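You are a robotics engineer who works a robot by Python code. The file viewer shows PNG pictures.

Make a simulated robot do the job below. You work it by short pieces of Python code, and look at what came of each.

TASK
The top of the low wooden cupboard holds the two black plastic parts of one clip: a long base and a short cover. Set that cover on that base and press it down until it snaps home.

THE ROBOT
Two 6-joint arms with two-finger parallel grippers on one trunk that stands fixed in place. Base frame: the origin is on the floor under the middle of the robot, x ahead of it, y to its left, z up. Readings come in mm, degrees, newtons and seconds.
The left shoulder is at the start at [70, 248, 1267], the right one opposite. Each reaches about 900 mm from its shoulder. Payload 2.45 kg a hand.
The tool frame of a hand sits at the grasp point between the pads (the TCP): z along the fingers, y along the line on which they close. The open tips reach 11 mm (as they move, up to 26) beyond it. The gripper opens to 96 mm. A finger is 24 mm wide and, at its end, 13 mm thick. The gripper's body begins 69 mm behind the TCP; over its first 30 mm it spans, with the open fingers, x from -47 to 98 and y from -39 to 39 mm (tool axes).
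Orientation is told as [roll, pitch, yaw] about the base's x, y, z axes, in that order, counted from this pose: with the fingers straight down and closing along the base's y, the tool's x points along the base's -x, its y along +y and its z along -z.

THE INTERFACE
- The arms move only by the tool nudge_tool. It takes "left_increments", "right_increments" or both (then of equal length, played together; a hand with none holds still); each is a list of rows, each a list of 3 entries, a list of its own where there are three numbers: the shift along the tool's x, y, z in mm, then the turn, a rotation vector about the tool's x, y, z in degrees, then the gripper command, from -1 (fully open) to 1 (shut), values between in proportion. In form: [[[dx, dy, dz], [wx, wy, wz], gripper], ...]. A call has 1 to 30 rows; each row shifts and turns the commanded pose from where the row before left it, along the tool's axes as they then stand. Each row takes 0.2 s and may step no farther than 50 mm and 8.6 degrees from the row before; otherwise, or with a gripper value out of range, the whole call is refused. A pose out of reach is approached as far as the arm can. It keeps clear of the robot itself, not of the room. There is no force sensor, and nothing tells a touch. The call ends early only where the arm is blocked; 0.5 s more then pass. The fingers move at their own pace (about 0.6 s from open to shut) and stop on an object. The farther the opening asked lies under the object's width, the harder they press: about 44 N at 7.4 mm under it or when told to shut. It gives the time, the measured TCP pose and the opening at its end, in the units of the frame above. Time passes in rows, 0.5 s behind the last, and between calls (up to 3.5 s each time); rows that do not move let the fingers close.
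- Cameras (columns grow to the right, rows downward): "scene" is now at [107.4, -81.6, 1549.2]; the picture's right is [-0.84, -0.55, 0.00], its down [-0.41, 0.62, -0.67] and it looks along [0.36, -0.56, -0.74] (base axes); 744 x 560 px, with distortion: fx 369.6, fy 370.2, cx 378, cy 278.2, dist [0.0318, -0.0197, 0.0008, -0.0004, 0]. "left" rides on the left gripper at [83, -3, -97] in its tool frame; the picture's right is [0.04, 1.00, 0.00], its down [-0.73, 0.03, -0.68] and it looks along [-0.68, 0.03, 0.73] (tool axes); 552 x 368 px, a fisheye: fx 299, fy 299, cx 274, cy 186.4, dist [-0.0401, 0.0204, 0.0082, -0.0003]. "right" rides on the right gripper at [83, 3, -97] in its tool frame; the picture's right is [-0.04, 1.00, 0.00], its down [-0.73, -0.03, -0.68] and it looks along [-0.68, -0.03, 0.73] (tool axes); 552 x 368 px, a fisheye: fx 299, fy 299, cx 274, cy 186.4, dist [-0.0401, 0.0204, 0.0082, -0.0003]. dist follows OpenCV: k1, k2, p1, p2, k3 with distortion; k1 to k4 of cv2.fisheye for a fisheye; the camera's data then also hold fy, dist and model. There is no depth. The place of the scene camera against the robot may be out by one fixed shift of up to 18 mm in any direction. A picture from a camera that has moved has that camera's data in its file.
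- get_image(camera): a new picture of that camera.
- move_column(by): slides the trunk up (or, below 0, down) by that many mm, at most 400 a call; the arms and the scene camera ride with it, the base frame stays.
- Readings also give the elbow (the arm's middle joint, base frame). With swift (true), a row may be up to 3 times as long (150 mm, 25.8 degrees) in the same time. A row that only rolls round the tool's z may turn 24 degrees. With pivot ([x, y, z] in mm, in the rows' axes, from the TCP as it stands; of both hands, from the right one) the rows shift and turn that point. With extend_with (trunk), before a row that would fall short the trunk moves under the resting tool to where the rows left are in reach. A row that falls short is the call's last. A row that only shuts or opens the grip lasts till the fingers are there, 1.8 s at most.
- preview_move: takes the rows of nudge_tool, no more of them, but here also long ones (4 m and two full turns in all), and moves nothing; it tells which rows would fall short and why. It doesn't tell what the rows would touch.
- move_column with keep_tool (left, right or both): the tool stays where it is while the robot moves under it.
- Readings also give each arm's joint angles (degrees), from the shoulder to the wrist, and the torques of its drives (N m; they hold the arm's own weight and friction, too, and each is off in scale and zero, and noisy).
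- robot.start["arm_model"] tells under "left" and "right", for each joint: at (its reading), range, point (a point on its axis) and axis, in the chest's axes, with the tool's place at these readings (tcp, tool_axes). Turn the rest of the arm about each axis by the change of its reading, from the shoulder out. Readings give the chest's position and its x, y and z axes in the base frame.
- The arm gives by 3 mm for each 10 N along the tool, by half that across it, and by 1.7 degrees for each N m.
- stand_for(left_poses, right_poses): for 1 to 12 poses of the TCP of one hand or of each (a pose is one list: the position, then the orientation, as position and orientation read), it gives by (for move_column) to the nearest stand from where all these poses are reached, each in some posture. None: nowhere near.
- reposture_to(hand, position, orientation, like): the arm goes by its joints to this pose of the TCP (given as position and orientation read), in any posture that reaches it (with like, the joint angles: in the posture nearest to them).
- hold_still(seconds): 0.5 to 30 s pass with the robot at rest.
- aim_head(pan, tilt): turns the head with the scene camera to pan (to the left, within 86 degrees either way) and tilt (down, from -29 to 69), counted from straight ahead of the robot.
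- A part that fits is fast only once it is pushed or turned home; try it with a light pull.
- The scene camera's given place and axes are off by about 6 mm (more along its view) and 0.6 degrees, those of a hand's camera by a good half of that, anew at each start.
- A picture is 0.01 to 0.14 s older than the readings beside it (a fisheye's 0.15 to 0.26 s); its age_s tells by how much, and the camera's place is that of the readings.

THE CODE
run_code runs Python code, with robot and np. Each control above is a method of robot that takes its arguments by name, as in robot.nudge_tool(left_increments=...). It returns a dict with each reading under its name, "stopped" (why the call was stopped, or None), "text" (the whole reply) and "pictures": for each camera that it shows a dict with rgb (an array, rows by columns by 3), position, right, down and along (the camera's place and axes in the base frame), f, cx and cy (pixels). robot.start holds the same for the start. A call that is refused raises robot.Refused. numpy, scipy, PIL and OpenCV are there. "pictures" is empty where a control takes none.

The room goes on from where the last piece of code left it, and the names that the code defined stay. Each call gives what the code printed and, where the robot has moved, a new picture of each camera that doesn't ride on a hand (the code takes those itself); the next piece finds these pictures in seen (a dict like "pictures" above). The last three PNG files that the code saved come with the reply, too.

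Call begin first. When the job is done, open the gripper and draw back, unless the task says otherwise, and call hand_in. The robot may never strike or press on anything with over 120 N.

Request:
begin()

```text
The code runs in /workdir/runs/start0.
time_s: 0.0
left_position: [680.8, 247.1, 1034.7]
left_orientation: [-0.2, 0.1, -0.1]
left_grip_width: 95.9
left_joint angles: [118.3, 0.1, 0.0, 67.8, 0.1, -50.3, -0.2]
left_joint torques: [23.44, -2.94, -0.35, -6.85, 0.03, -0.07, 0.23]
left_elbow: [414.5, 249.6, 1417.8]
right_position: [339.7, -417.3, 1034.6]
right_orientation: [0.0, 0.2, 0.1]
right_grip_width: 95.8
right_joint angles: [170.1, 82.1, 0.0, 137.0, 87.9, 77.5, -132.1]
right_joint torques: [7.42, -16.08, -0.83, -0.08, 0.16, -0.05, 0.0]
right_elbow: [109.2, -618.1, 1310.2]
trunk travel left (down, up): [-751.0, 89.0]
chest position: [5.4, -1.6, 1266.1]
chest axes: [[1.0, 0.0, -0.0035], [0.0, 1.0, 0.0014], [0.0035, -0.0014, 1.0]]
head pan, tilt: [-56.8, 47.9]
at 0 s; pictures: scene
```

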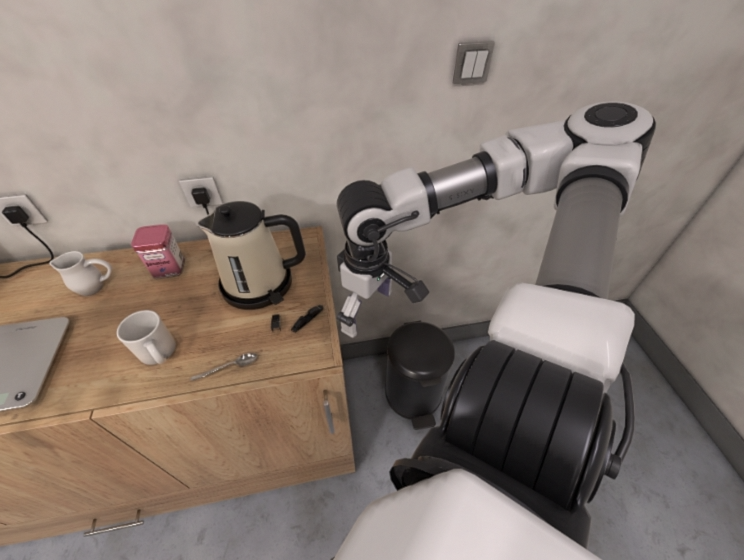

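```python
import cv2, json
from PIL import Image
print(robot.start.keys())
print(robot.start['text'])
print(robot.start['arm_model'])
p=robot.start['pictures']['scene']
print({k:v for k,v in p.items() if k!='rgb'})
im=Image.fromarray(p['rgb']).crop((200,260,380,400)).resize((1080,840),Image.LANCZOS); im.save('c0.png')
for c in ['right','left']:
    r=robot.get_image(camera=c); q=r['pictures'][c]
    print({k:v for k,v in q.items() if k!='rgb'})
    Image.fromarray(q['rgb']).resize((1104,736),Image.LANCZOS).save(c+'.png')
```

```text
dict_keys(['stopped', 'text', 'time_s', 'left_position', 'left_orientation', 'left_grip_width', 'left_joint angles', 'left_joint torques', 'left_elbow', 'right_position', 'right_orientation', 'right_grip_width', 'right_joint angles', 'right_joint torques', 'right_elbow', 'trunk travel left (down, up)', 'chest position', 'chest axes', 'head pan, tilt', 'pictures', 'arm_model'])
time_s: 0.0
left_position: [680.8, 247.1, 1034.7]
left_orientation: [-0.2, 0.1, -0.1]
left_grip_width: 95.9
left_joint angles: [118.3, 0.1, 0.0, 67.8, 0.1, -50.3, -0.2]
left_joint torques: [23.44, -2.94, -0.35, -6.85, 0.03, -0.07, 0.23]
left_elbow: [414.5, 249.6, 1417.8]
right_position: [339.7, -417.3, 1034.6]
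right_orientation: [0.0, 0.2, 0.1]
right_grip_width: 95.8
right_joint angles: [170.1, 82.1, 0.0, 137.0, 87.9, 77.5, -132.1]
right_joint torques: [7.42, -16.08, -0.83, -0.08, 0.16, -0.05, 0.0]
right_elbow: [109.2, -618.1, 1310.2]
trunk travel left (down, up): [-751.0, 89.0]
chest position: [5.4, -1.6, 1266.1]
chest axes: [[1.0, 0.0, -0.0035], [0.0, 1.0, 0.0014], [0.0035, -0.0014, 1.0]]
head pan, tilt: [-56.8, 47.9]
{'left': {'at': [118.26, 0.07, 0.0, 67.75, 0.15, -50.29, -0.25], 'range': [[-66.0, 170.0], [-23.0, 147.0], [0.0, 0.0], [2.0, 144.0], [-164.0, 164.0], [-115.0, 115.0], [-172.0, 172.0]], 'point': [[65.5, 177.7, 0.2], [65.5, 250.0, 0.1], [164.7, 250.3, 53.9], [410.7, 250.7, 152.0], [507.4, 250.8, 112.9], [671.2, 250.7, -21.1], [671.6, 250.5, -76.1]], 'axis': [[0.0, -1.0, 0.0014], [-0.4765, 0.0013, 0.8792], [0.0, 0.0, 0.0], [-0.0011, 1.0, -0.002], [-0.7739, 0.0004, 0.6333], [0.0028, -1.0, 0.0041], [-0.0072, 0.004, 1.0]], 'slides': [False, False, False, False, False, False, False], 'tcp': [672.7, 249.8, -227.7], 'tool_axes': [[-1.0, 0.0015, -0.0072], [0.0015, 1.0, -0.004], [0.0072, -0.004, -1.0]]}, 'right': {'at': [170.07, 82.1, 0.0, 137.05, 87.94, 77.54, -132.14], 'range': [[-66.0, 170.0], [-23.0, 147.0], [0.0, 0.0], [2.0, 144.0], [-164.0, 164.0], [-115.0, 115.0], [-172.0, 172.0]], 'point': [[65.5, -174.1, 0.7], [65.5, -246.4, 0.8], [68.2, -358.1, 16.3], [104.8, -618.6, 47.1], [192.9, -567.3, 24.7], [331.4, -414.0, -20.9], [331.6, -414.1, -75.9]], 'axis': [[0.0, -1.0, 0.0014], [0.9856, -0.0002, -0.169], [0.0, 0.0, 0.0], [0.1674, 0.1389, 0.9761], [0.6546, 0.7246, -0.2154], [-0.7428, 0.6696, -0.0048], [0.0038, -0.0029, -1.0]], 'slides': [False, False, False, False, False, False, False], 'tcp': [332.2, -414.6, -227.5], 'tool_axes': [[-1.0, -0.0018, -0.0038], [-0.0018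, 1.0, -0.0029], [0.0038, -0.0029, -1.0]]}}
{'position': array([ 107.4,  -81.6, 1549.2]), 'right': array([-0.8371, -0.547 ,  0.0022]), 'down': array([-0.4081,  0.6219, -0.6683]), 'along': array([ 0.3642, -0.5603, -0.7439]), 'f': 369.6, 'cx': 378.0, 'cy': 278.2, 'fy': 370.2, 'dist': array([ 0.0318, -0.0197,  0.0008, -0.0004,  0.    ]), 'model': 'radial', 'age_s': 0.03}
{'position': array([ 257.3, -413.1, 1132.7]), 'right': array([ 3.860e-02,  9.993e-01, -4.000e-04]), 'down': array([ 0.7362, -0.0282,  0.6761]), 'along': array([ 0.6756, -0.0264, -0.7368]), 'f': 299.0, 'cx': 274.0, 'cy': 186.4, 'fy': 299.0, 'dist': array([-0.0401,  0.0204,  0.0082, -0.0003]), 'model': 'fisheye', 'age_s': 0.191}
{'position': array([ 597.8,  242.8, 1132.1]), 'right': array([-3.870e-02,  9.993e-01, -9.000e-04]), 'down': array([0.7334, 0.029 , 0.6792]), 'along': array([ 0.6787,  0.0256, -0.734 ]), 'f': 299.0, 'cx': 274.0, 'cy': 186.4, 'fy': 299.0, 'dist': array([-0.0401,  0.0204,  0.0082, -0.0003]), 'model': 'fisheye', 'age_s': 0.22}
at 0 s; pictures: c0.png, right.png, left.png
```

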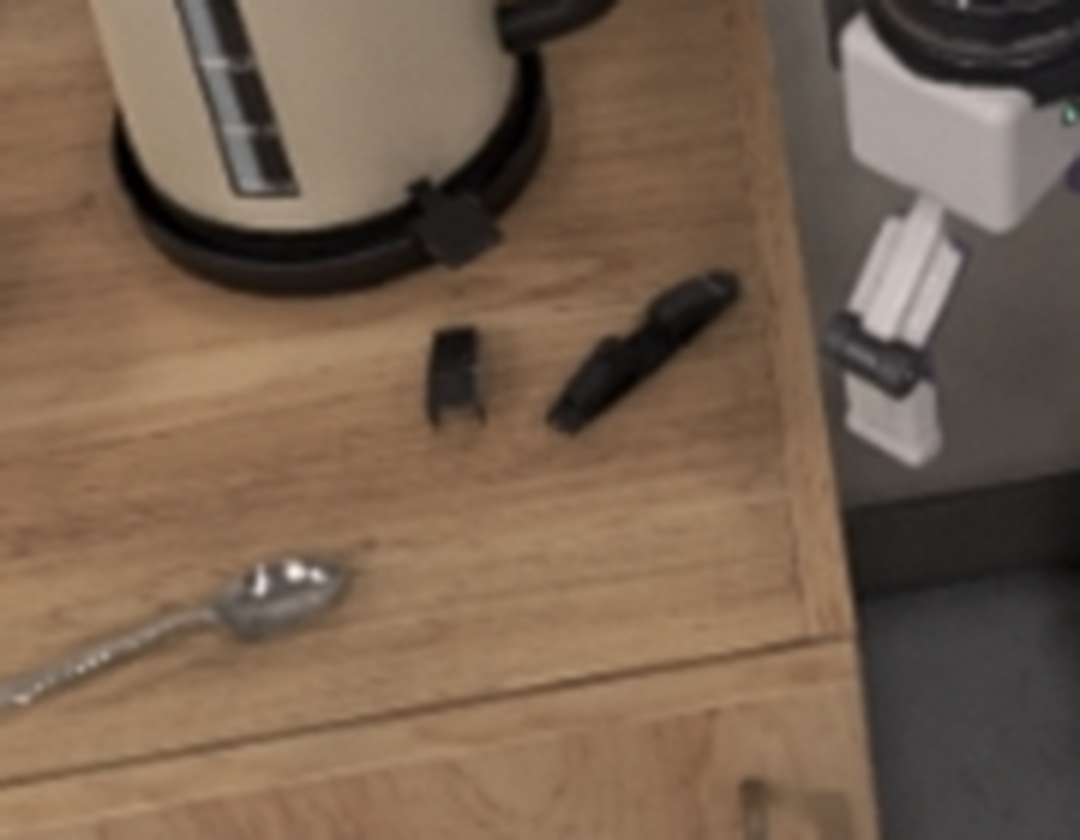

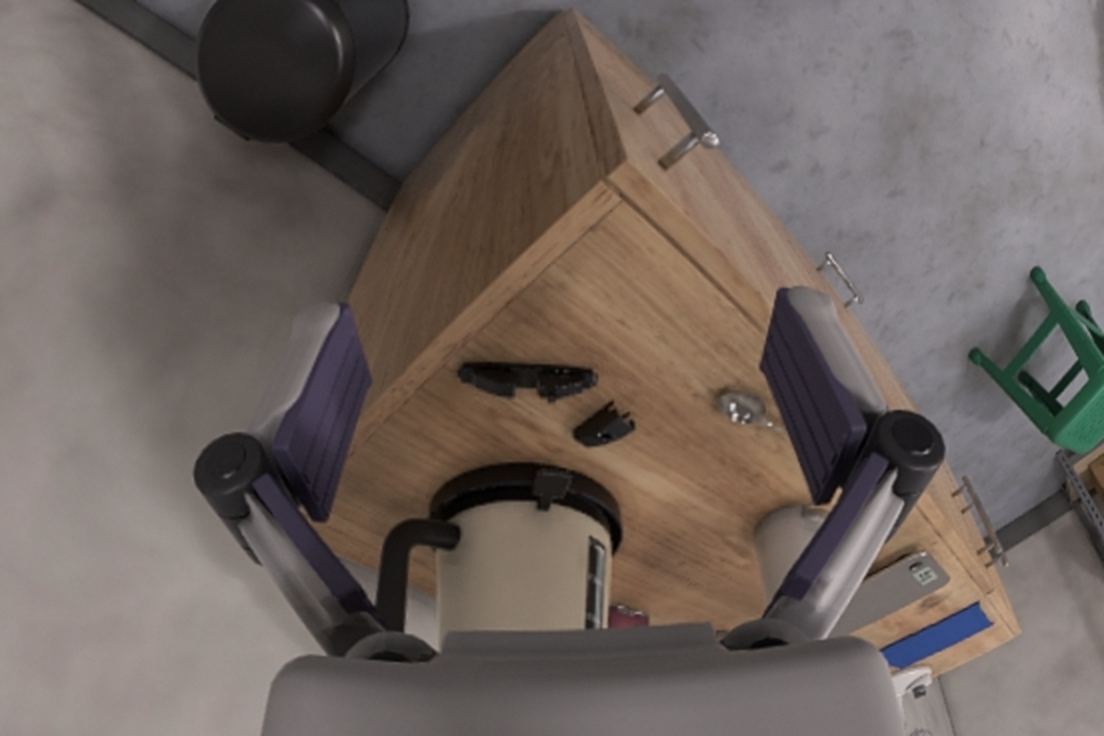

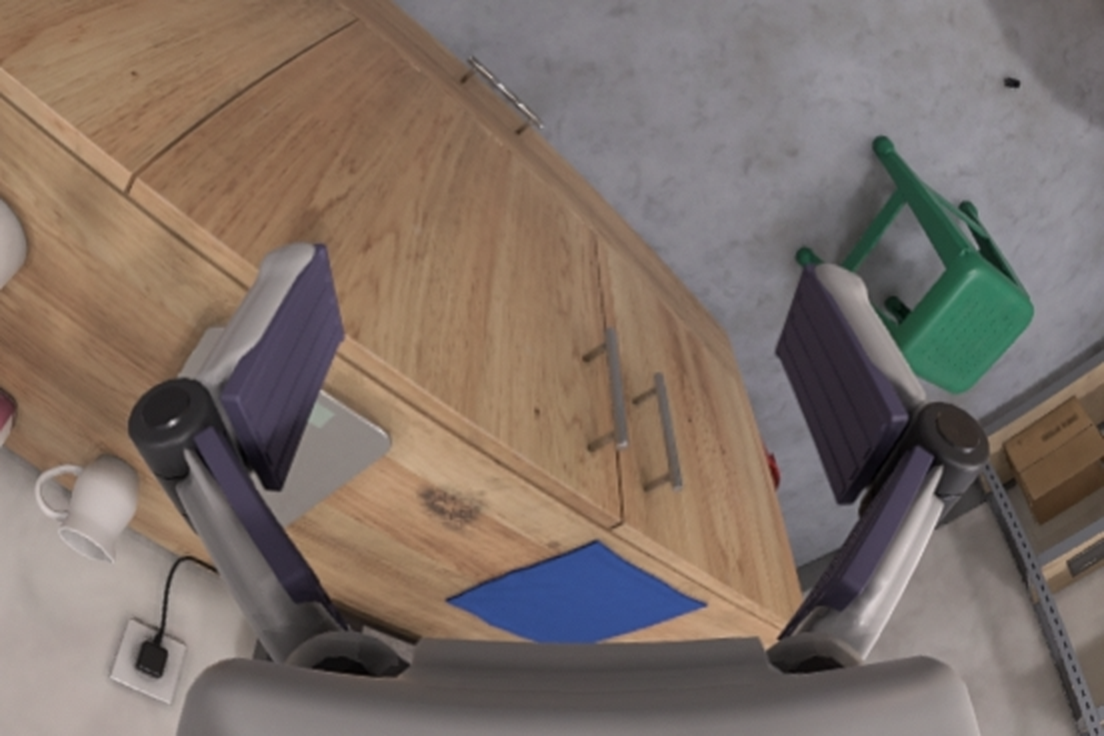

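```python
from scipy.spatial.transform import Rotation as Rot
R0=np.array([[-1,0,0],[0,1,0],[0,0,-1.]])
def o2R(o): return Rot.from_euler('xyz',o,degrees=True).as_matrix()@R0
def R2o(R): return Rot.from_matrix(R@R0.T).as_euler('xyz',degrees=True)
def KK(p): return np.array([[p['f'],0,p['cx']],[0,p.get('fy',p['f']),p['cy']],[0,0,1.]])
def CR(p): return np.array([p['right'],p['down'],p['along']]).T
def ray(p,uv):
    pt=np.array(uv,float).reshape(-1,1,2)
    if p['model']=='fisheye': n=cv2.fisheye.undistortPoints(pt,KK(p),np.array(p['dist'],float))
    else: n=cv2.undistortPoints(pt,KK(p),np.array(p['dist'],float))
    n=n.reshape(-1,2); d=np.c_[n,np.ones(len(n))]@CR(p).T
    d/=np.linalg.norm(d,axis=1)[:,None]
    return d[0] if np.ndim(uv)==1 else d
def proj(p,X):
    X=np.array(X,float); c=(X.reshape(-1,3)-p['position'])@CR(p)
    if p['model']=='fisheye':
        r=np.hypot(c[:,0],c[:,1]); th=np.arctan2(r,c[:,2]); k=p['dist']
        td=th*(1+k[0]*th**2+k[1]*th**4+k[2]*th**6+k[3]*th**8)
        s=td/np.maximum(r,1e-9); uv=np.c_[p['f']*s*c[:,0]+p['cx'],p['fy']*s*c[:,1]+p['cy']]
    else:
        uv=cv2.projectPoints(c.reshape(-1,1,3),np.zeros(3),np.zeros(3),KK(p),np.array(p['dist'],float))[0].reshape(-1,2)
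    return uv[0] if X.ndim==1 else uv
def onz(p,uv,z):
    d=ray(p,uv); t=(z-p['position'][2])/d[...,2]
    return p['position']+d*(t[...,None] if np.ndim(t) else t)
def tri(obs):
    A=np.zeros((3,3));b=np.zeros(3)
    for p,uv in obs:
        d=ray(p,uv);M=np.eye(3)-np.outer(d,d);A+=M;b+=M@p['position']
    X=np.linalg.solve(A,b)
    return X,[np.round(proj(p,X)-uv,1) for p,uv in obs]
np.set_printoptions(precision=2,suppress=True)
S0=robot.start['pictures']['scene']
Rr0=robot.get_image(camera='right')['pictures']['right']
Ll0=robot.get_image(camera='left')['pictures']['left']
def sc(u,v): return (200+(u+.5)/6-.5,260+(v+.5)/6-.5)
def h2(u,v): return ((u+.5)/2-.5,(v+.5)/2-.5)
for n,a,b in [('corner',sc(855,635),h2(605,181)),('baseA',sc(735,285),h2(460,372)),('baseB',sc(560,422),h2(597,378)),('cover',sc(455,370),h2(605,427)),('spoon',sc(285,595),h2(740,407)),('switch',sc(455,228),h2(553,486))]:
    print(n,*tri([(S0,a),(Rr0,b)]))
```

```text
corner [ 403.55 -384.31  796.68] [array([-1.3, -1.3]), array([ 0.3, -3.3])]
baseA [ 536.16 -483.2   816.09] [array([-0.3, -2.8]), array([ 2.8, -4.1])]
baseB [ 547.22 -388.07  818.11] [array([-0.5, -1.5]), array([ 1.1, -2.3])]
cover [ 594.86 -381.47  823.34] [array([-0.3, -1.2]), array([ 1. , -1.7])]
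spoon [ 580.36 -275.32  819.53] [array([-0.7, -1.8]), array([ 1.1, -2.5])]
switch [ 623.04 -421.    855.82] [array([-0.1, -2. ]), array([ 1.9, -2.5])]
at 0 s; pictures: none, as the robot has not moved
```

```python
im=Image.fromarray(S0['rgb']).crop((100,170,380,400)).resize((1120,920),Image.LANCZOS); im.save('c0.png')
Image.fromarray(Rr0['rgb']).crop((170,150,400,330)).resize((1150,900),Image.LANCZOS).save('c1.png')
for uv in [(220,285),(255,309),(291,275),(235,303),(280,300)]:
    print(uv,onz(S0,uv,812))
for uv in [(340,366),(322,229),(0,430),(0,262),(150,355),(195,378),(250,358)]:
    print(uv,onz(S0,uv,805))
```

```text
(220, 285) [ 801.45 -389.85  812.  ]
(255, 309) [ 667.6  -383.41  812.  ]
(291, 275) [ 670.71 -517.95  812.  ]
(235, 303) [ 723.26 -369.6   812.  ]
(280, 300) [ 635.7  -438.26  812.  ]
(340, 366) [ 399.   -376.18  805.  ]
(322, 229) [ 726.22 -717.5   805.  ]
(0, 430) [872.64  97.1  805.  ]
(0, 262) [1381.73 -118.42  805.  ]
(150, 355) [ 774.99 -165.15  805.  ]
(195, 378) [ 644.14 -183.04  805.  ]
(250, 358) [ 581.03 -281.62  805.  ]
at 0 s; pictures: c0.png, c1.png
```

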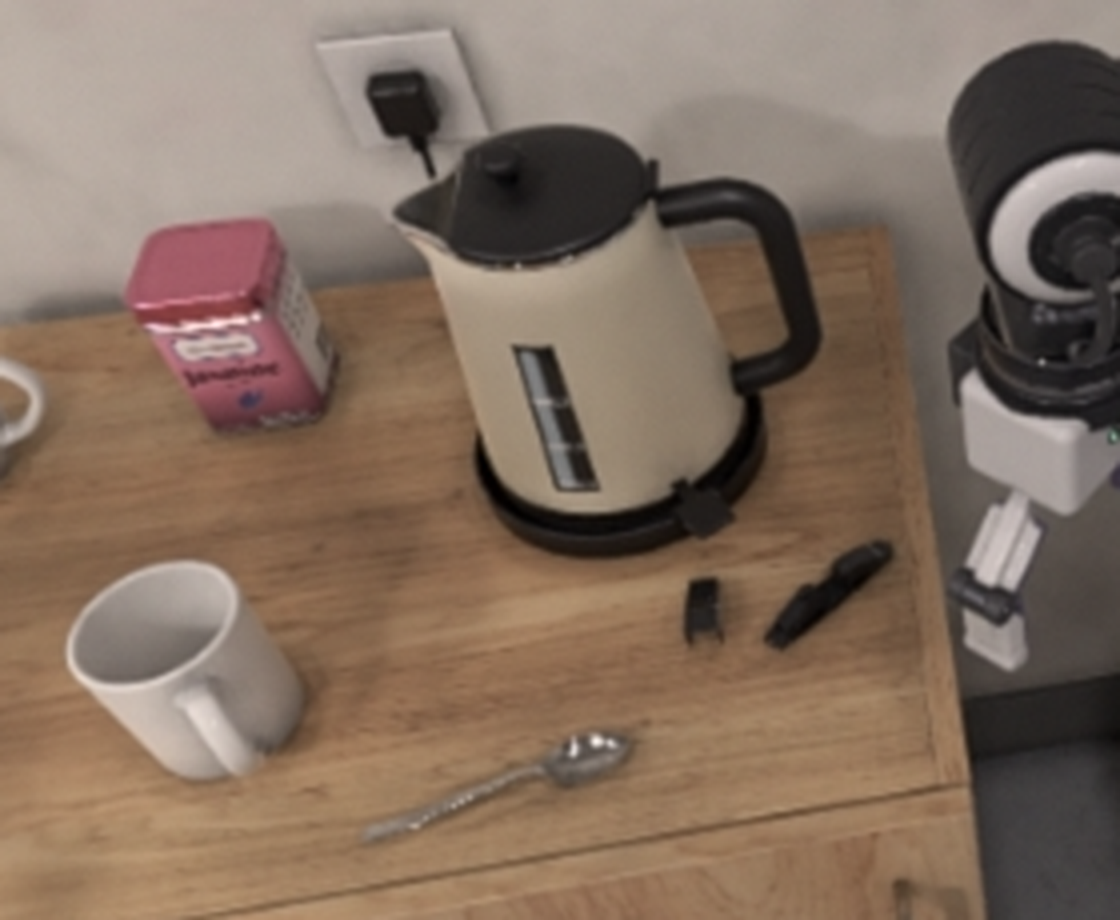

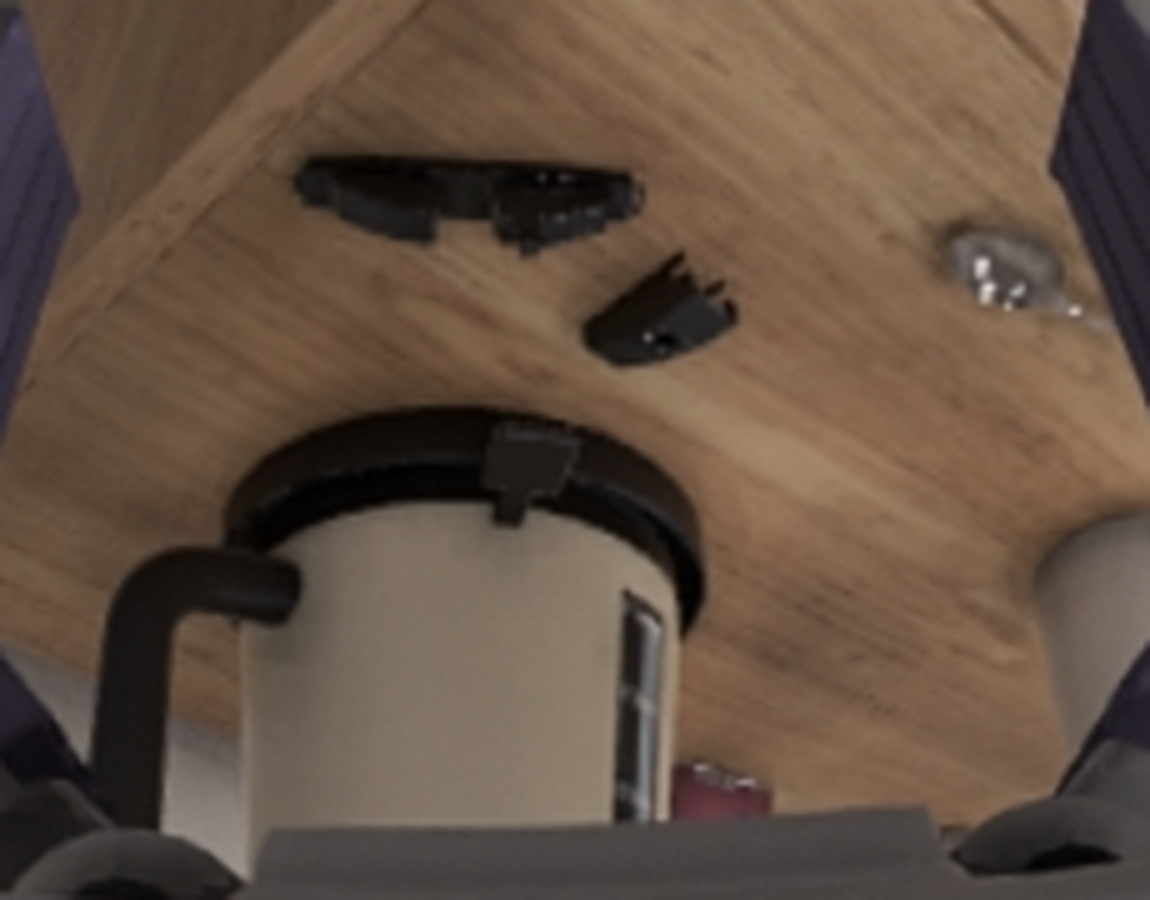

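```python
state={'last':robot.start}
grip={'right':-1.0,'left':-1.0}
def pose(h='right'):
    r=state['last']; return np.array(r[h+'_position'],float),o2R(r[h+'_orientation'])
def show(r,h='right'):
    print('t',r['time_s'],'stopped',r['stopped'],'pos',r[h+'_position'],'ori',r[h+'_orientation'],'w',r[h+'_grip_width'],'q',r[h+'_joint angles'],'tau',r[h+'_joint torques'])
def rows_to(p0,Ra,p1,Rb,g,step=30,astep=7,n=None):
    rv=Rot.from_matrix(Ra.T@Rb).as_rotvec(degrees=True)
    if n is None: n=max(1,int(np.ceil(max(np.linalg.norm(p1-p0)/step,np.linalg.norm(rv)/astep))))
    rows=[];R=Ra.copy();dR=Rot.from_rotvec(rv/n,degrees=True).as_matrix()
    for i in range(n):
        rows.append([(R.T@((p1-p0)/n)).tolist(),(rv/n).tolist(),float(g)]);R=R@dR
    return rows
def go(p=None,o=None,g=None,h='right',step=30,astep=7,n=None,R=None,quiet=False,preview=False):
    p0,Ra=pose(h)
    p1=p0 if p is None else np.array(p,float)
    Rb=R if R is not None else (Ra if o is None else o2R(o))
    gg=grip[h] if g is None else g
    rows=rows_to(p0,Ra,p1,Rb,gg,step,astep,n)
    if preview:
        r=robot.preview_move(**{h+'_increments':rows[:30]}); print(r['text']); return r
    grip[h]=gg
    for i in range(0,len(rows),30):
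        r=robot.nudge_tool(**{h+'_increments':rows[i:i+30]}); state['last']=r
        if r['stopped']: print('STOPPED',r['stopped']); break
    if not quiet: show(r,h)
    return r
pics={}
def snap(name,cam='right'):
    p=robot.get_image(camera=cam)['pictures'][cam]; p['tcp']=pose(cam) if cam!='scene' else None; pics[name]=p
    Image.fromarray(p['rgb']).save('raw_'+name+'.bmp'); return p
def crop(p,box,s,fn,gamma=1.0,grid=0):
    a=p['rgb'] if isinstance(p,dict) else p
    a=(255*(a/255.)**gamma).astype(np.uint8)
    im=Image.fromarray(a).crop(box).resize(((box[2]-box[0])*s,(box[3]-box[1])*s),Image.BICUBIC)
    if grid:
        from PIL import ImageDraw
        d=ImageDraw.Draw(im)
        for u in range(-(-box[0]//grid)*grid,box[2],grid):
            x=(u-box[0]+.5)*s; d.line([x,0,x,8],fill=(255,255,0)); d.text((x+2,8),str(u),fill=(255,255,0))
        for v in range(-(-box[1]//grid)*grid,box[3],grid):
            y=(v-box[1]+.5)*s; d.line([0,y,8,y],fill=(255,255,0)); d.text((10,y-5),str(v),fill=(255,255,0))
    if fn: im.save(fn)
    return im
go([490,-425,900],[0,0,0],preview=True)
go([490,-425,900],[0,0,0])
robot.hold_still(seconds=0.5)
p=snap('a1'); crop(p,(0,0,552,368),2,'c0.png',0.7)
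```

```text
every row is in reach
t 2.9 stopped None pos [488.2, -426.4, 901.6] ori [0.0, 0.0, 0.2] w 95.8 q [120.0, 32.3, 0.0, 104.0, 126.3, 19.2, -156.7] tau [19.78, -5.95, -0.45, -2.06, 0.05, 0.02, 0.0]
at 3 s; pictures: scene, c0.png
```

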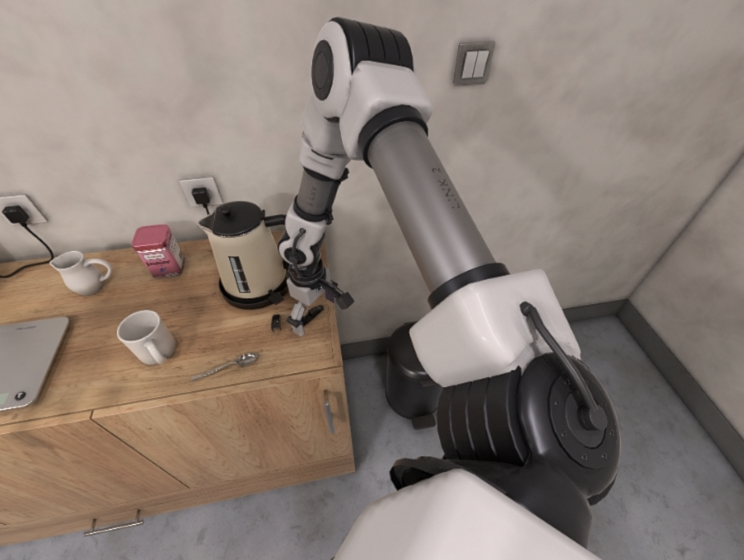

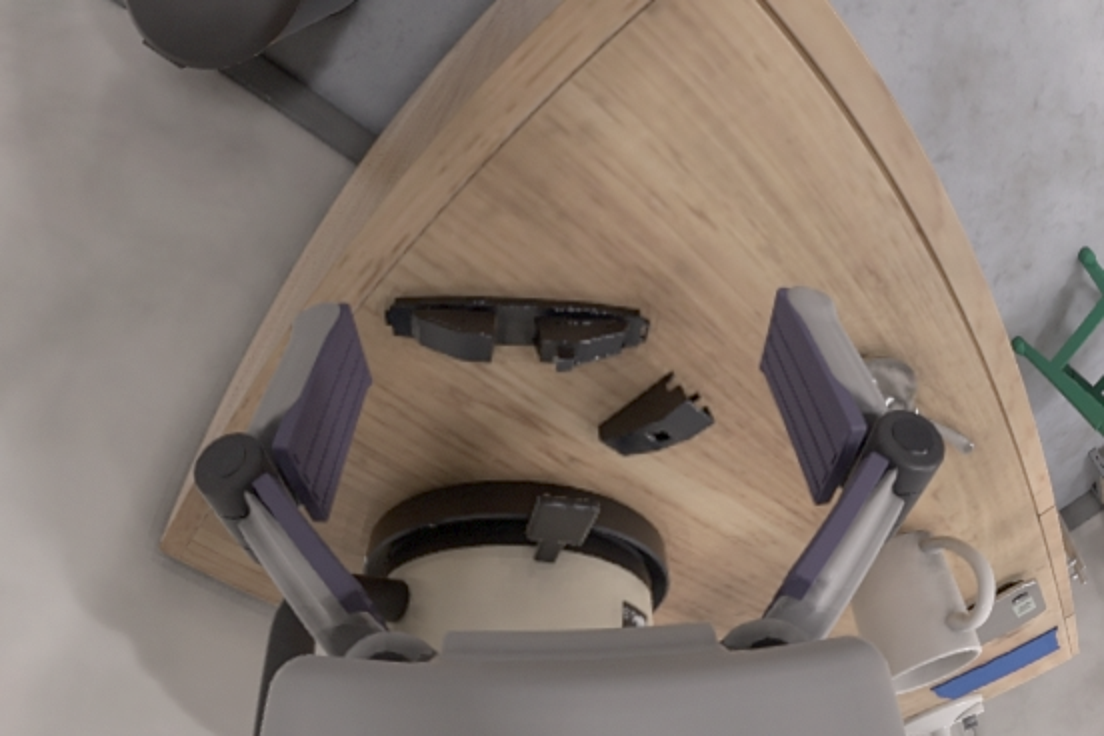

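```python
crop(pics['a1'],(185,135,365,240),7,'c0.png',0.55,10)
print(pics['a1']['position'])
```

```text
[ 403.7 -421.1  999.5]
at 3 s; pictures: c0.png
```

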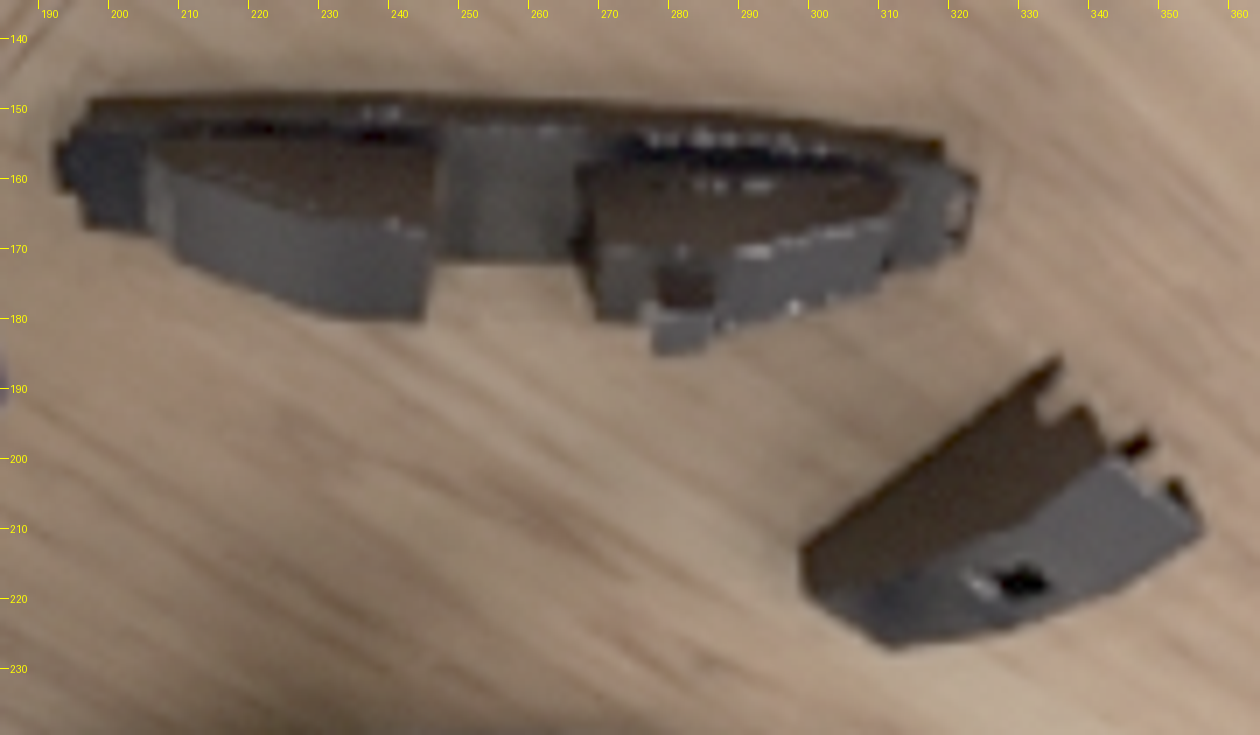

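```python
def settle(t=0.5):
    r=robot.hold_still(seconds=t); state['last']=r; return r
settle()
go([550,-410,900],[0,0,0]); settle(); p=snap('a2')
go([550,-410,862],[0,0,0]); settle(); p=snap('a3')
crop(pics['a2'],(0,0,552,368),2,'c0.png',0.7)
crop(pics['a3'],(0,0,552,368),2,'c1.png',0.7)
```

```text
t 5.0 stopped None pos [532.6, -411.9, 900.3] ori [-0.5, 0.0, -0.3] w 95.8 q [116.5, 25.4, 0.0, 95.7, 146.9, 21.3, -171.4] tau [21.55, -3.91, -0.73, -2.95, 0.07, -0.12, -0.05]
t 6.0 stopped None pos [534.1, -410.2, 892.0] ori [-0.9, -0.3, -0.4] w 95.8 q [115.1, 24.6, 0.0, 94.8, 147.4, 20.4, -171.4] tau [22.22, -3.42, -0.44, -2.73, 0.05, -0.1, 0.03]
at 6 s; pictures: scene, c0.png, c1.png
```

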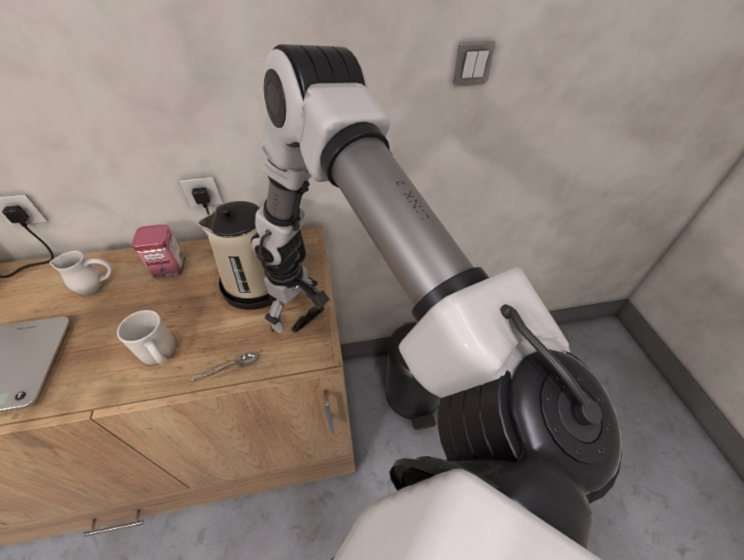

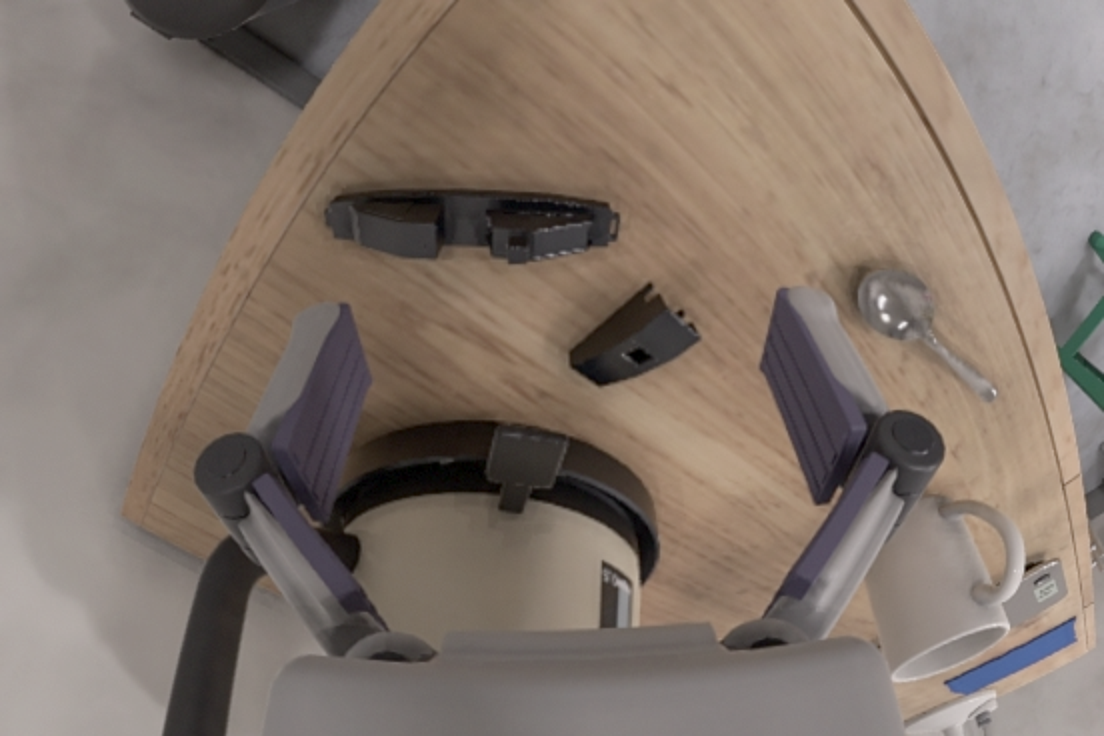

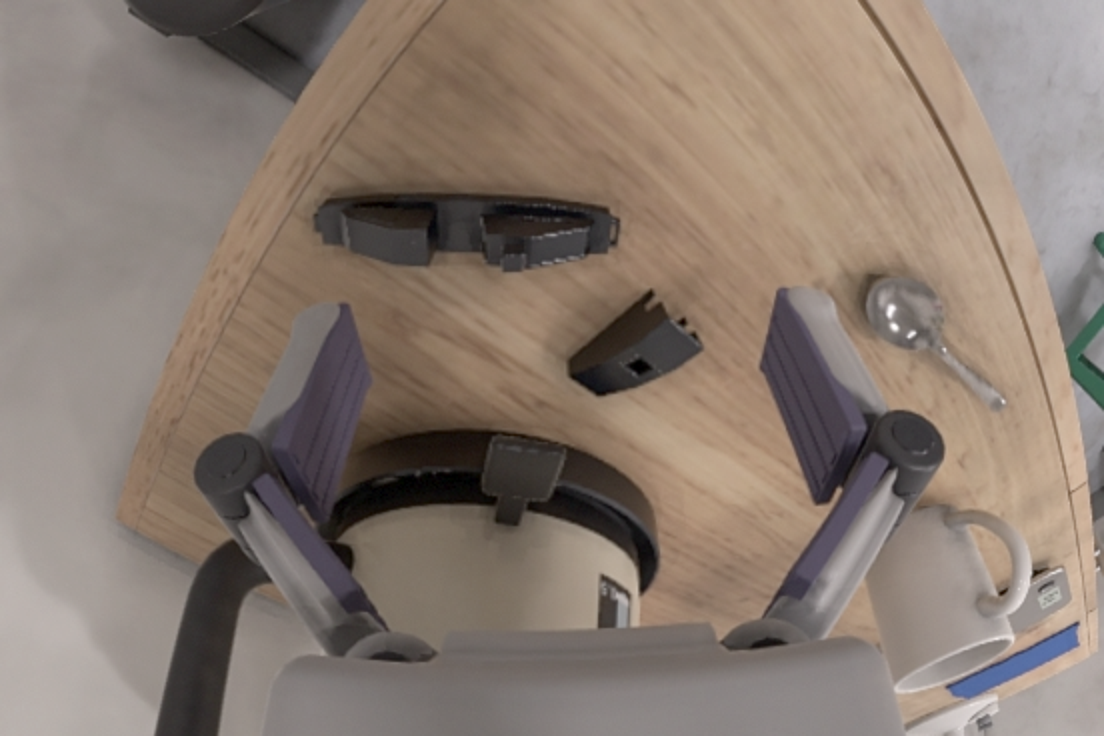

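```python
print(state['last']['text'])
AM=robot.start['arm_model']
def fk(h,q,full=False):
    m=AM[h];R=np.eye(3);t=np.zeros(3);pts=[]
    for i in range(7):
        a=np.array(m['axis'][i],float);c=np.array(m['point'][i],float)
        pts.append(R@c+t)
        if np.linalg.norm(a)<.1: continue
        Ri=Rot.from_rotvec(a/np.linalg.norm(a)*np.radians(q[i]-m['at'][i])).as_matrix()
        t=t+R@(c-Ri@c);R=R@Ri
    P=R@np.array(m['tcp'])+t;RR=R@np.array(m['tool_axes']).T
    return (P,RR,np.array(pts)) if full else (P,RR)
def chest():
    r=state['last'];return np.array(r['chest position']),np.array(r['chest axes']).T
from scipy.optimize import least_squares
def ik(h,p,R,q0,dz=0):
    c,A=chest();pc=A.T@(np.array(p)-c-[0,0,dz]);Rc=A.T@R
    idx=[0,1,3,4,5,6];rg=np.array(AM[h]['range'])[idx]
    def f(x):
        q=np.zeros(7);q[idx]=x;P,RR=fk(h,q)
        return np.r_[P-pc,Rot.from_matrix(Rc.T@RR).as_rotvec(degrees=True)*3]
    s=least_squares(f,np.clip(np.array(q0,float)[idx],rg[:,0]+.1,rg[:,1]-.1),bounds=(rg[:,0],rg[:,1]))
    q=np.zeros(7);q[idx]=s.x;return q,np.linalg.norm(s.fun)
c,A=chest();P,RR=fk('right',state['last']['right_joint angles']);print(A@P+c,R2o(A@RR))
for dz in [0,-100,-200,-300]:
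    for p,o in [([545,-410,825],[0,0,0]),([595,-381,820],[0,0,45]),([545,-410,825],[0,0,90]),([545,-410,825],[0,0,-90]),([595,-381,820],[0,0,-45])]:
        q,e=ik('right',p,o2R(o),[110,20,0,90,-30,-40,10-o[2]],dz);print(dz,p,o,q.round(0),round(e,1))
```

```text
time_s: 6.5
left_position: [680.0, 246.6, 1033.4]
left_orientation: [-0.1, 0.2, -0.1]
left_grip_width: 95.9
left_joint angles: [118.5, 0.0, 0.0, 68.0, 0.1, -50.2, -0.1]
left_joint torques: [22.86, -2.83, -0.45, -7.23, 0.06, -0.13, 0.25]
left_elbow: [415.1, 247.7, 1418.4]
right_position: [533.8, -410.4, 892.4]
right_orientation: [-0.8, -0.4, -0.4]
right_grip_width: 95.8
right_joint angles: [115.1, 24.7, 0.0, 94.8, 147.4, 20.4, -171.4]
right_joint torques: [21.02, -4.55, -0.73, -2.95, 0.09, -0.04, -0.06]
right_elbow: [390.3, -403.5, 1384.6]
trunk travel left (down, up): [-751.0, 89.0]
chest position: [5.9, -1.0, 1267.0]
chest axes: [[1.0, 0.0, -0.0048], [0.0, 1.0, 0.0008], [0.0048, -0.0008, 1.0]]
head pan, tilt: [-56.8, 47.9]
[ 532.03 -409.85  895.68] [-0.93 -0.48 -0.42]
0 [545, -410, 825] [0, 0, 0] [103.  22.   0.  84. -15. -19.  -7.] 0.0
0 [595, -381, 820] [0, 0, 45] [ 99.  16.   0.  73.  -5. -26. -56.] 0.0
0 [545, -410, 825] [0, 0, 90] [103.  22.   0.  84. -15. -19. -97.] 0.0
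0 [545, -410, 825] [0, 0, -90] [103.  22.   0.  84. -15. -19.  83.] 0.0
0 [595, -381, 820] [0, 0, -45] [ 99.  16.   0.  73.  -5. -26.  34.] 0.0
-100 [545, -410, 825] [0, 0, 0] [118.  25.   0.  93. -28. -25.   3.] 0.0
-100 [595, -381, 820] [0, 0, 45] [113.  17.   0.  83. -13. -30. -49.] 0.0
-100 [545, -410, 825] [0, 0, 90] [118.  25.   0.  93. -28. -25. -87.] 0.0
-100 [545, -410, 825] [0, 0, -90] [118.  25.   0.  93. -28. -25.  93.] 0.0
-100 [595, -381, 820] [0, 0, -45] [113.  17.   0.  83. -13. -30.  41.] 0.0
-200 [545, -410, 825] [0, 0, 0] [132.  26.   0.  98. -31. -35.   6.] 0.0
-200 [595, -381, 820] [0, 0, 45] [126.  18.   0.  87. -17. -39. -46.] 0.0
-200 [545, -410, 825] [0, 0, 90] [132.  26.   0.  98. -31. -35. -84.] 0.0
-200 [545, -410, 825] [0, 0, -90] [132.  26.   0.  97. -31. -35.  96.] 0.0
-200 [595, -381, 820] [0, 0, -45] [126.  18.   0.  87. -17. -39.  44.] 0.0
-300 [545, -410, 825] [0, 0, 0] [144.  26.   0.  97. -29. -48.   4.] 0.0
-300 [595, -381, 820] [0, 0, 45] [137.  18.   0.  87. -17. -50. -46.] 0.0
-300 [545, -410, 825] [0, 0, 90] [144.  26.   0.  97. -29. -48. -86.] 0.0
-300 [545, -410, 825] [0, 0, -90] [144.  26.   0.  97. -29. -48.  94.] 0.0
-300 [595, -381, 820] [0, 0, -45] [137.  18.   0.  87. -17. -50.  44.] 0.0
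at 6 s; pictures: none, as the robot has not moved
```

```python
go([470,-400,960],[0,0,0])
r=go([420,-380,1080],[0,0,0])
q,e=ik('right',[420,-380,1080],o2R([0,0,0]),[130,30,0,110,-40,-30,10]);print(q,e)
```

```text
t 7.7 stopped None pos [472.5, -399.2, 959.6] ori [0.2, -0.4, 0.1] w 95.8 q [130.0, 32.2, 0.0, 112.7, 120.6, 23.0, -148.8] tau [17.81, -7.19, -0.83, -2.49, 0.02, 0.04, 0.01]
t 9.2 stopped None pos [419.0, -381.8, 1080.2] ori [-0.1, 0.2, 0.2] w 95.8 q [153.8, 37.6, 0.0, 126.4, 119.4, 39.0, -144.9] tau [13.5, -9.84, -0.74, -2.49, 0.17, 0.01, -0.08]
[153.02  36.74   0.   125.55 -59.24 -38.28  34.09] 2.2203400678283937e-13
at 9 s; pictures: scene
```

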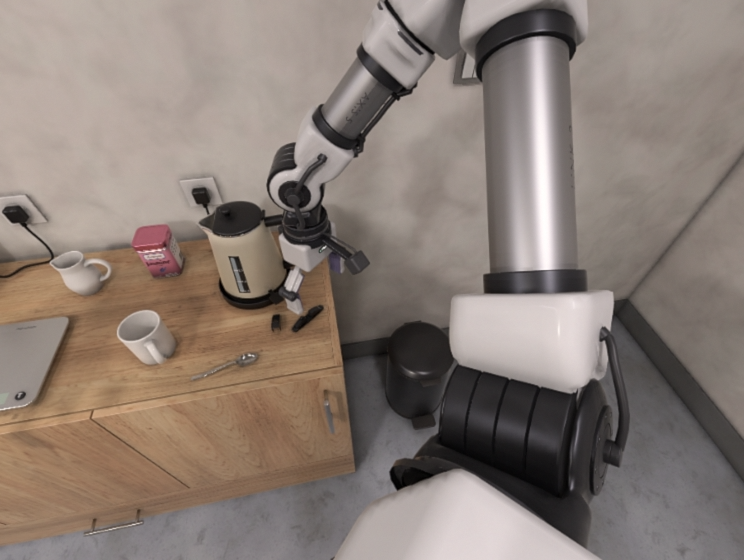

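```python
try:
    r=robot.reposture_to(hand='right',position=[420,-380,1080],orientation=[0,0,0],like=q.tolist()); state['last']=r; show(r)
    r=robot.move_column(by=-150); state['last']=r; show(r); print(r['text'])
except robot.Refused as e: print('refused',e)
```

```text
t 13.0 stopped None pos [419.1, -380.7, 1079.7] ori [0.4, 0.2, -0.2] w 95.8 q [153.9, 37.6, 0.0, 126.3, -59.9, -38.9, 34.9] tau [12.9, -10.24, -0.76, -3.25, 0.25, -0.13, -0.09]
t 15.4 stopped None pos [418.1, -379.4, 931.5] ori [0.3, 0.3, -0.1] w 95.8 q [153.9, 37.4, 0.0, 126.2, -59.6, -39.1, 34.6] tau [12.67, -10.34, -0.62, -3.43, 0.13, 0.02, -0.07]
time_s: 15.4
left_position: [680.0, 247.2, 885.0]
left_orientation: [-0.1, 0.1, -0.1]
left_grip_width: 95.9
left_joint angles: [118.3, 0.0, 0.0, 67.7, 0.1, -50.4, -0.1]
left_joint torques: [23.04, -2.35, -0.13, -7.31, 0.02, -0.03, 0.22]
left_elbow: [416.7, 244.3, 1271.6]
right_position: [418.1, -379.4, 931.5]
right_orientation: [0.3, 0.3, -0.1]
right_grip_width: 95.8
right_joint angles: [153.9, 37.4, 0.0, 126.2, -59.6, -39.1, 34.6]
right_joint torques: [12.67, -10.34, -0.62, -3.43, 0.13, 0.02, -0.07]
right_elbow: [231.5, -474.9, 1371.6]
trunk travel left (down, up): [-601.0, 239.0]
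chest position: [3.7, -0.8, 1117.1]
chest axes: [[1.0, 0.0, -0.0038], [0.0, 1.0, 0.0009], [0.0038, -0.0009, 1.0]]
head pan, tilt: [-56.8, 47.9]
at 15 s; pictures: scene
```

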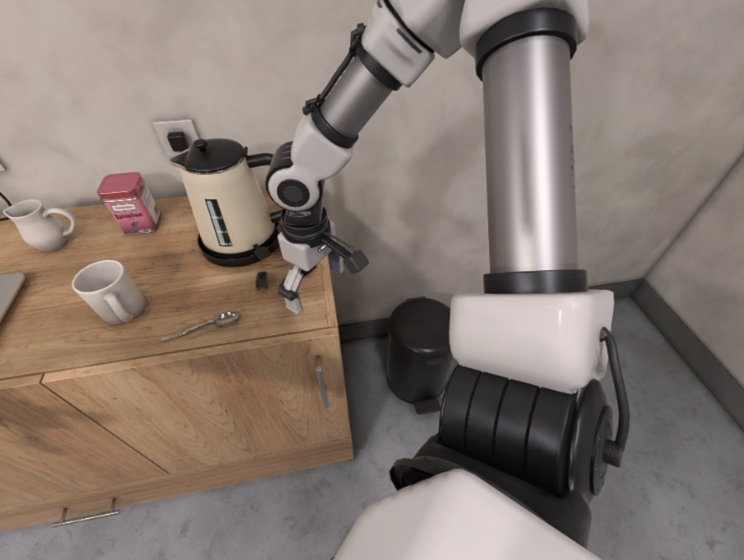

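```python
S1=seen['scene']
go([490,-410,880],[0,0,0]); settle(); snap('b1')
go([545,-410,880],[0,0,0]); settle(); snap('b2')
def ortho(p,x0,x1,y0,y1,z,res=0.25):
    # image: rows = decreasing x, cols = decreasing y  (view from above, x up, y left)
    xs=np.arange(x1,x0,-res);ys=np.arange(y1,y0,-res)
    X,Y=np.meshgrid(xs,ys,indexing='ij')
    uv=proj(p,np.c_[X.ravel(),Y.ravel(),np.full(X.size,z)]).reshape(*X.shape,2).astype(np.float32)
    return cv2.remap(p['rgb'],uv[...,0],uv[...,1],cv2.INTER_CUBIC)
def hp(a):
    g=cv2.cvtColor(a,cv2.COLOR_RGB2GRAY).astype(np.float32);return cv2.GaussianBlur(g,(0,0),1)-cv2.GaussianBlur(g,(0,0),8)
def sweep(pa,pb,box,zs):
    out=[]
    for z in zs:
        a=hp(ortho(pa,*box,z,.5));b=hp(ortho(pb,*box,z,.5))
        out.append((a*b).sum()/np.sqrt((a*a).sum()*(b*b).sum()))
    i=np.argmax(out);return zs[i],round(float(out[i]),2)
for a,b in [('b1','b2'),('a1','a2'),('a1','b2'),('a3','b1')]:
    print(a,b,sweep(pics[a],pics[b],(480,520,-450,-360),np.arange(790,825,.5)),sweep(pics[a],pics[b],(560,600,-480,-420),np.arange(790,825,.5)))
crop(pics['b2'],(0,0,552,368),2,'c0.png',0.7)
```

```text
t 16.7 stopped None pos [492.1, -409.8, 878.9] ori [-0.2, 0.0, -0.1] w 95.8 q [139.2, 32.7, 0.0, 110.2, -48.1, -33.3, 20.2] tau [17.51, -8.03, -0.54, -2.96, 0.19, -0.01, -0.07]
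t 18.1 stopped None pos [544.5, -410.3, 880.7] ori [0.0, 0.2, 0.5] w 95.8 q [133.8, 26.5, 0.0, 98.7, -31.9, -36.1, 6.4] tau [20.3, -6.8, -0.64, -4.05, 0.11, -0.09, 0.01]
b1 b2 (np.float64(821.0), 0.89) (np.float64(824.5), 0.55)
a1 a2 (np.float64(818.5), 0.93) (np.float64(823.0), 0.62)
a1 b2 (np.float64(815.5), 0.88) (np.float64(823.5), 0.57)
a3 b1 (np.float64(824.5), 0.91) (np.float64(824.5), 0.63)
at 19 s; pictures: scene, c0.png
```

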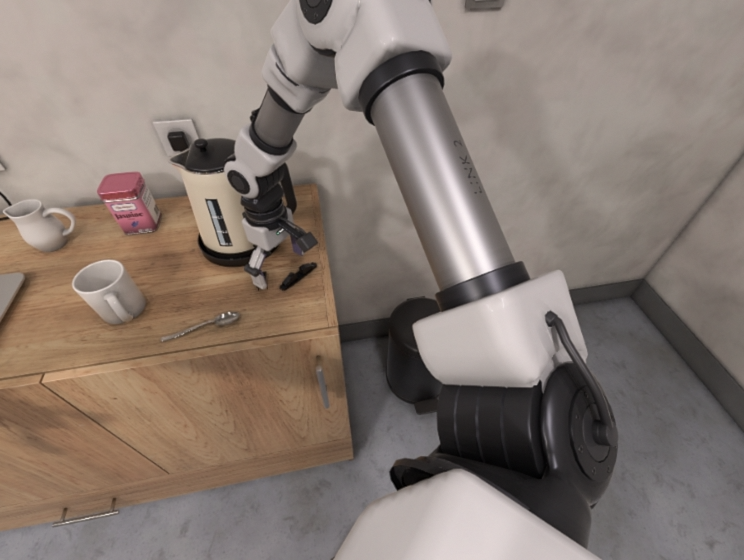

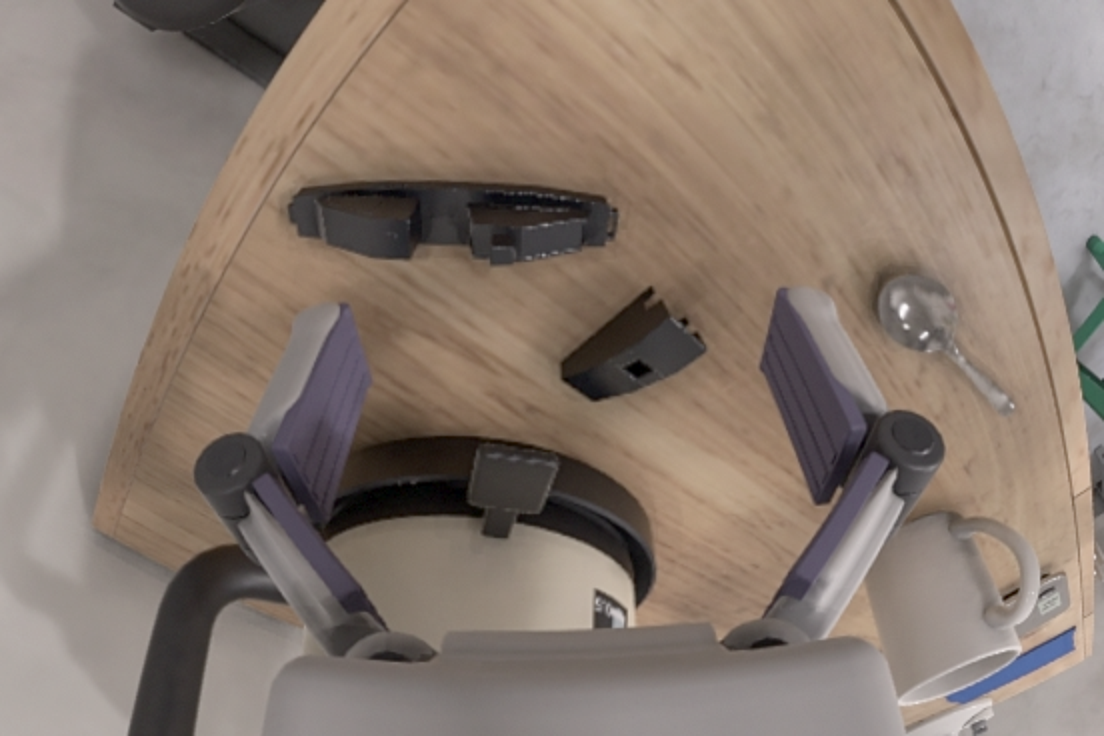

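```python
go([545,-385,880],[0,0,-45]); settle(); snap('c1')
go([535,-415,880],[0,0,-90]); settle(); snap('c2')
go([535,-360,880],[0,0,-90]); settle(); snap('c3')
for i,n in enumerate(['c1','c2','c3']): crop(pics[n],(0,0,552,368),2,f'c{i}.png',0.6)
```

```text
t 20.3 stopped None pos [544.6, -385.5, 879.8] ori [-0.3, -0.3, -45.3] w 95.8 q [133.5, 22.8, 0.0, 100.5, -29.2, -33.7, 53.2] tau [20.71, -5.49, -0.89, -4.2, 0.08, -0.08, 0.01]
t 22.7 stopped None pos [535.8, -415.9, 881.1] ori [0.3, 0.4, -90.1] w 95.8 q [135.0, 28.4, 0.0, 100.4, -34.3, -35.5, 98.0] tau [18.82, -7.88, -0.81, -4.25, 0.02, -0.12, -0.08]
t 24.7 stopped None pos [535.6, -358.2, 881.7] ori [-0.3, 0.0, -90.0] w 95.8 q [134.3, 19.3, 0.0, 103.9, -26.5, -31.5, 98.9] tau [19.66, -5.31, -0.72, -4.13, 0.15, -0.08, -0.07]
at 25 s; pictures: scene, c0.png, c1.png, c2.png
```

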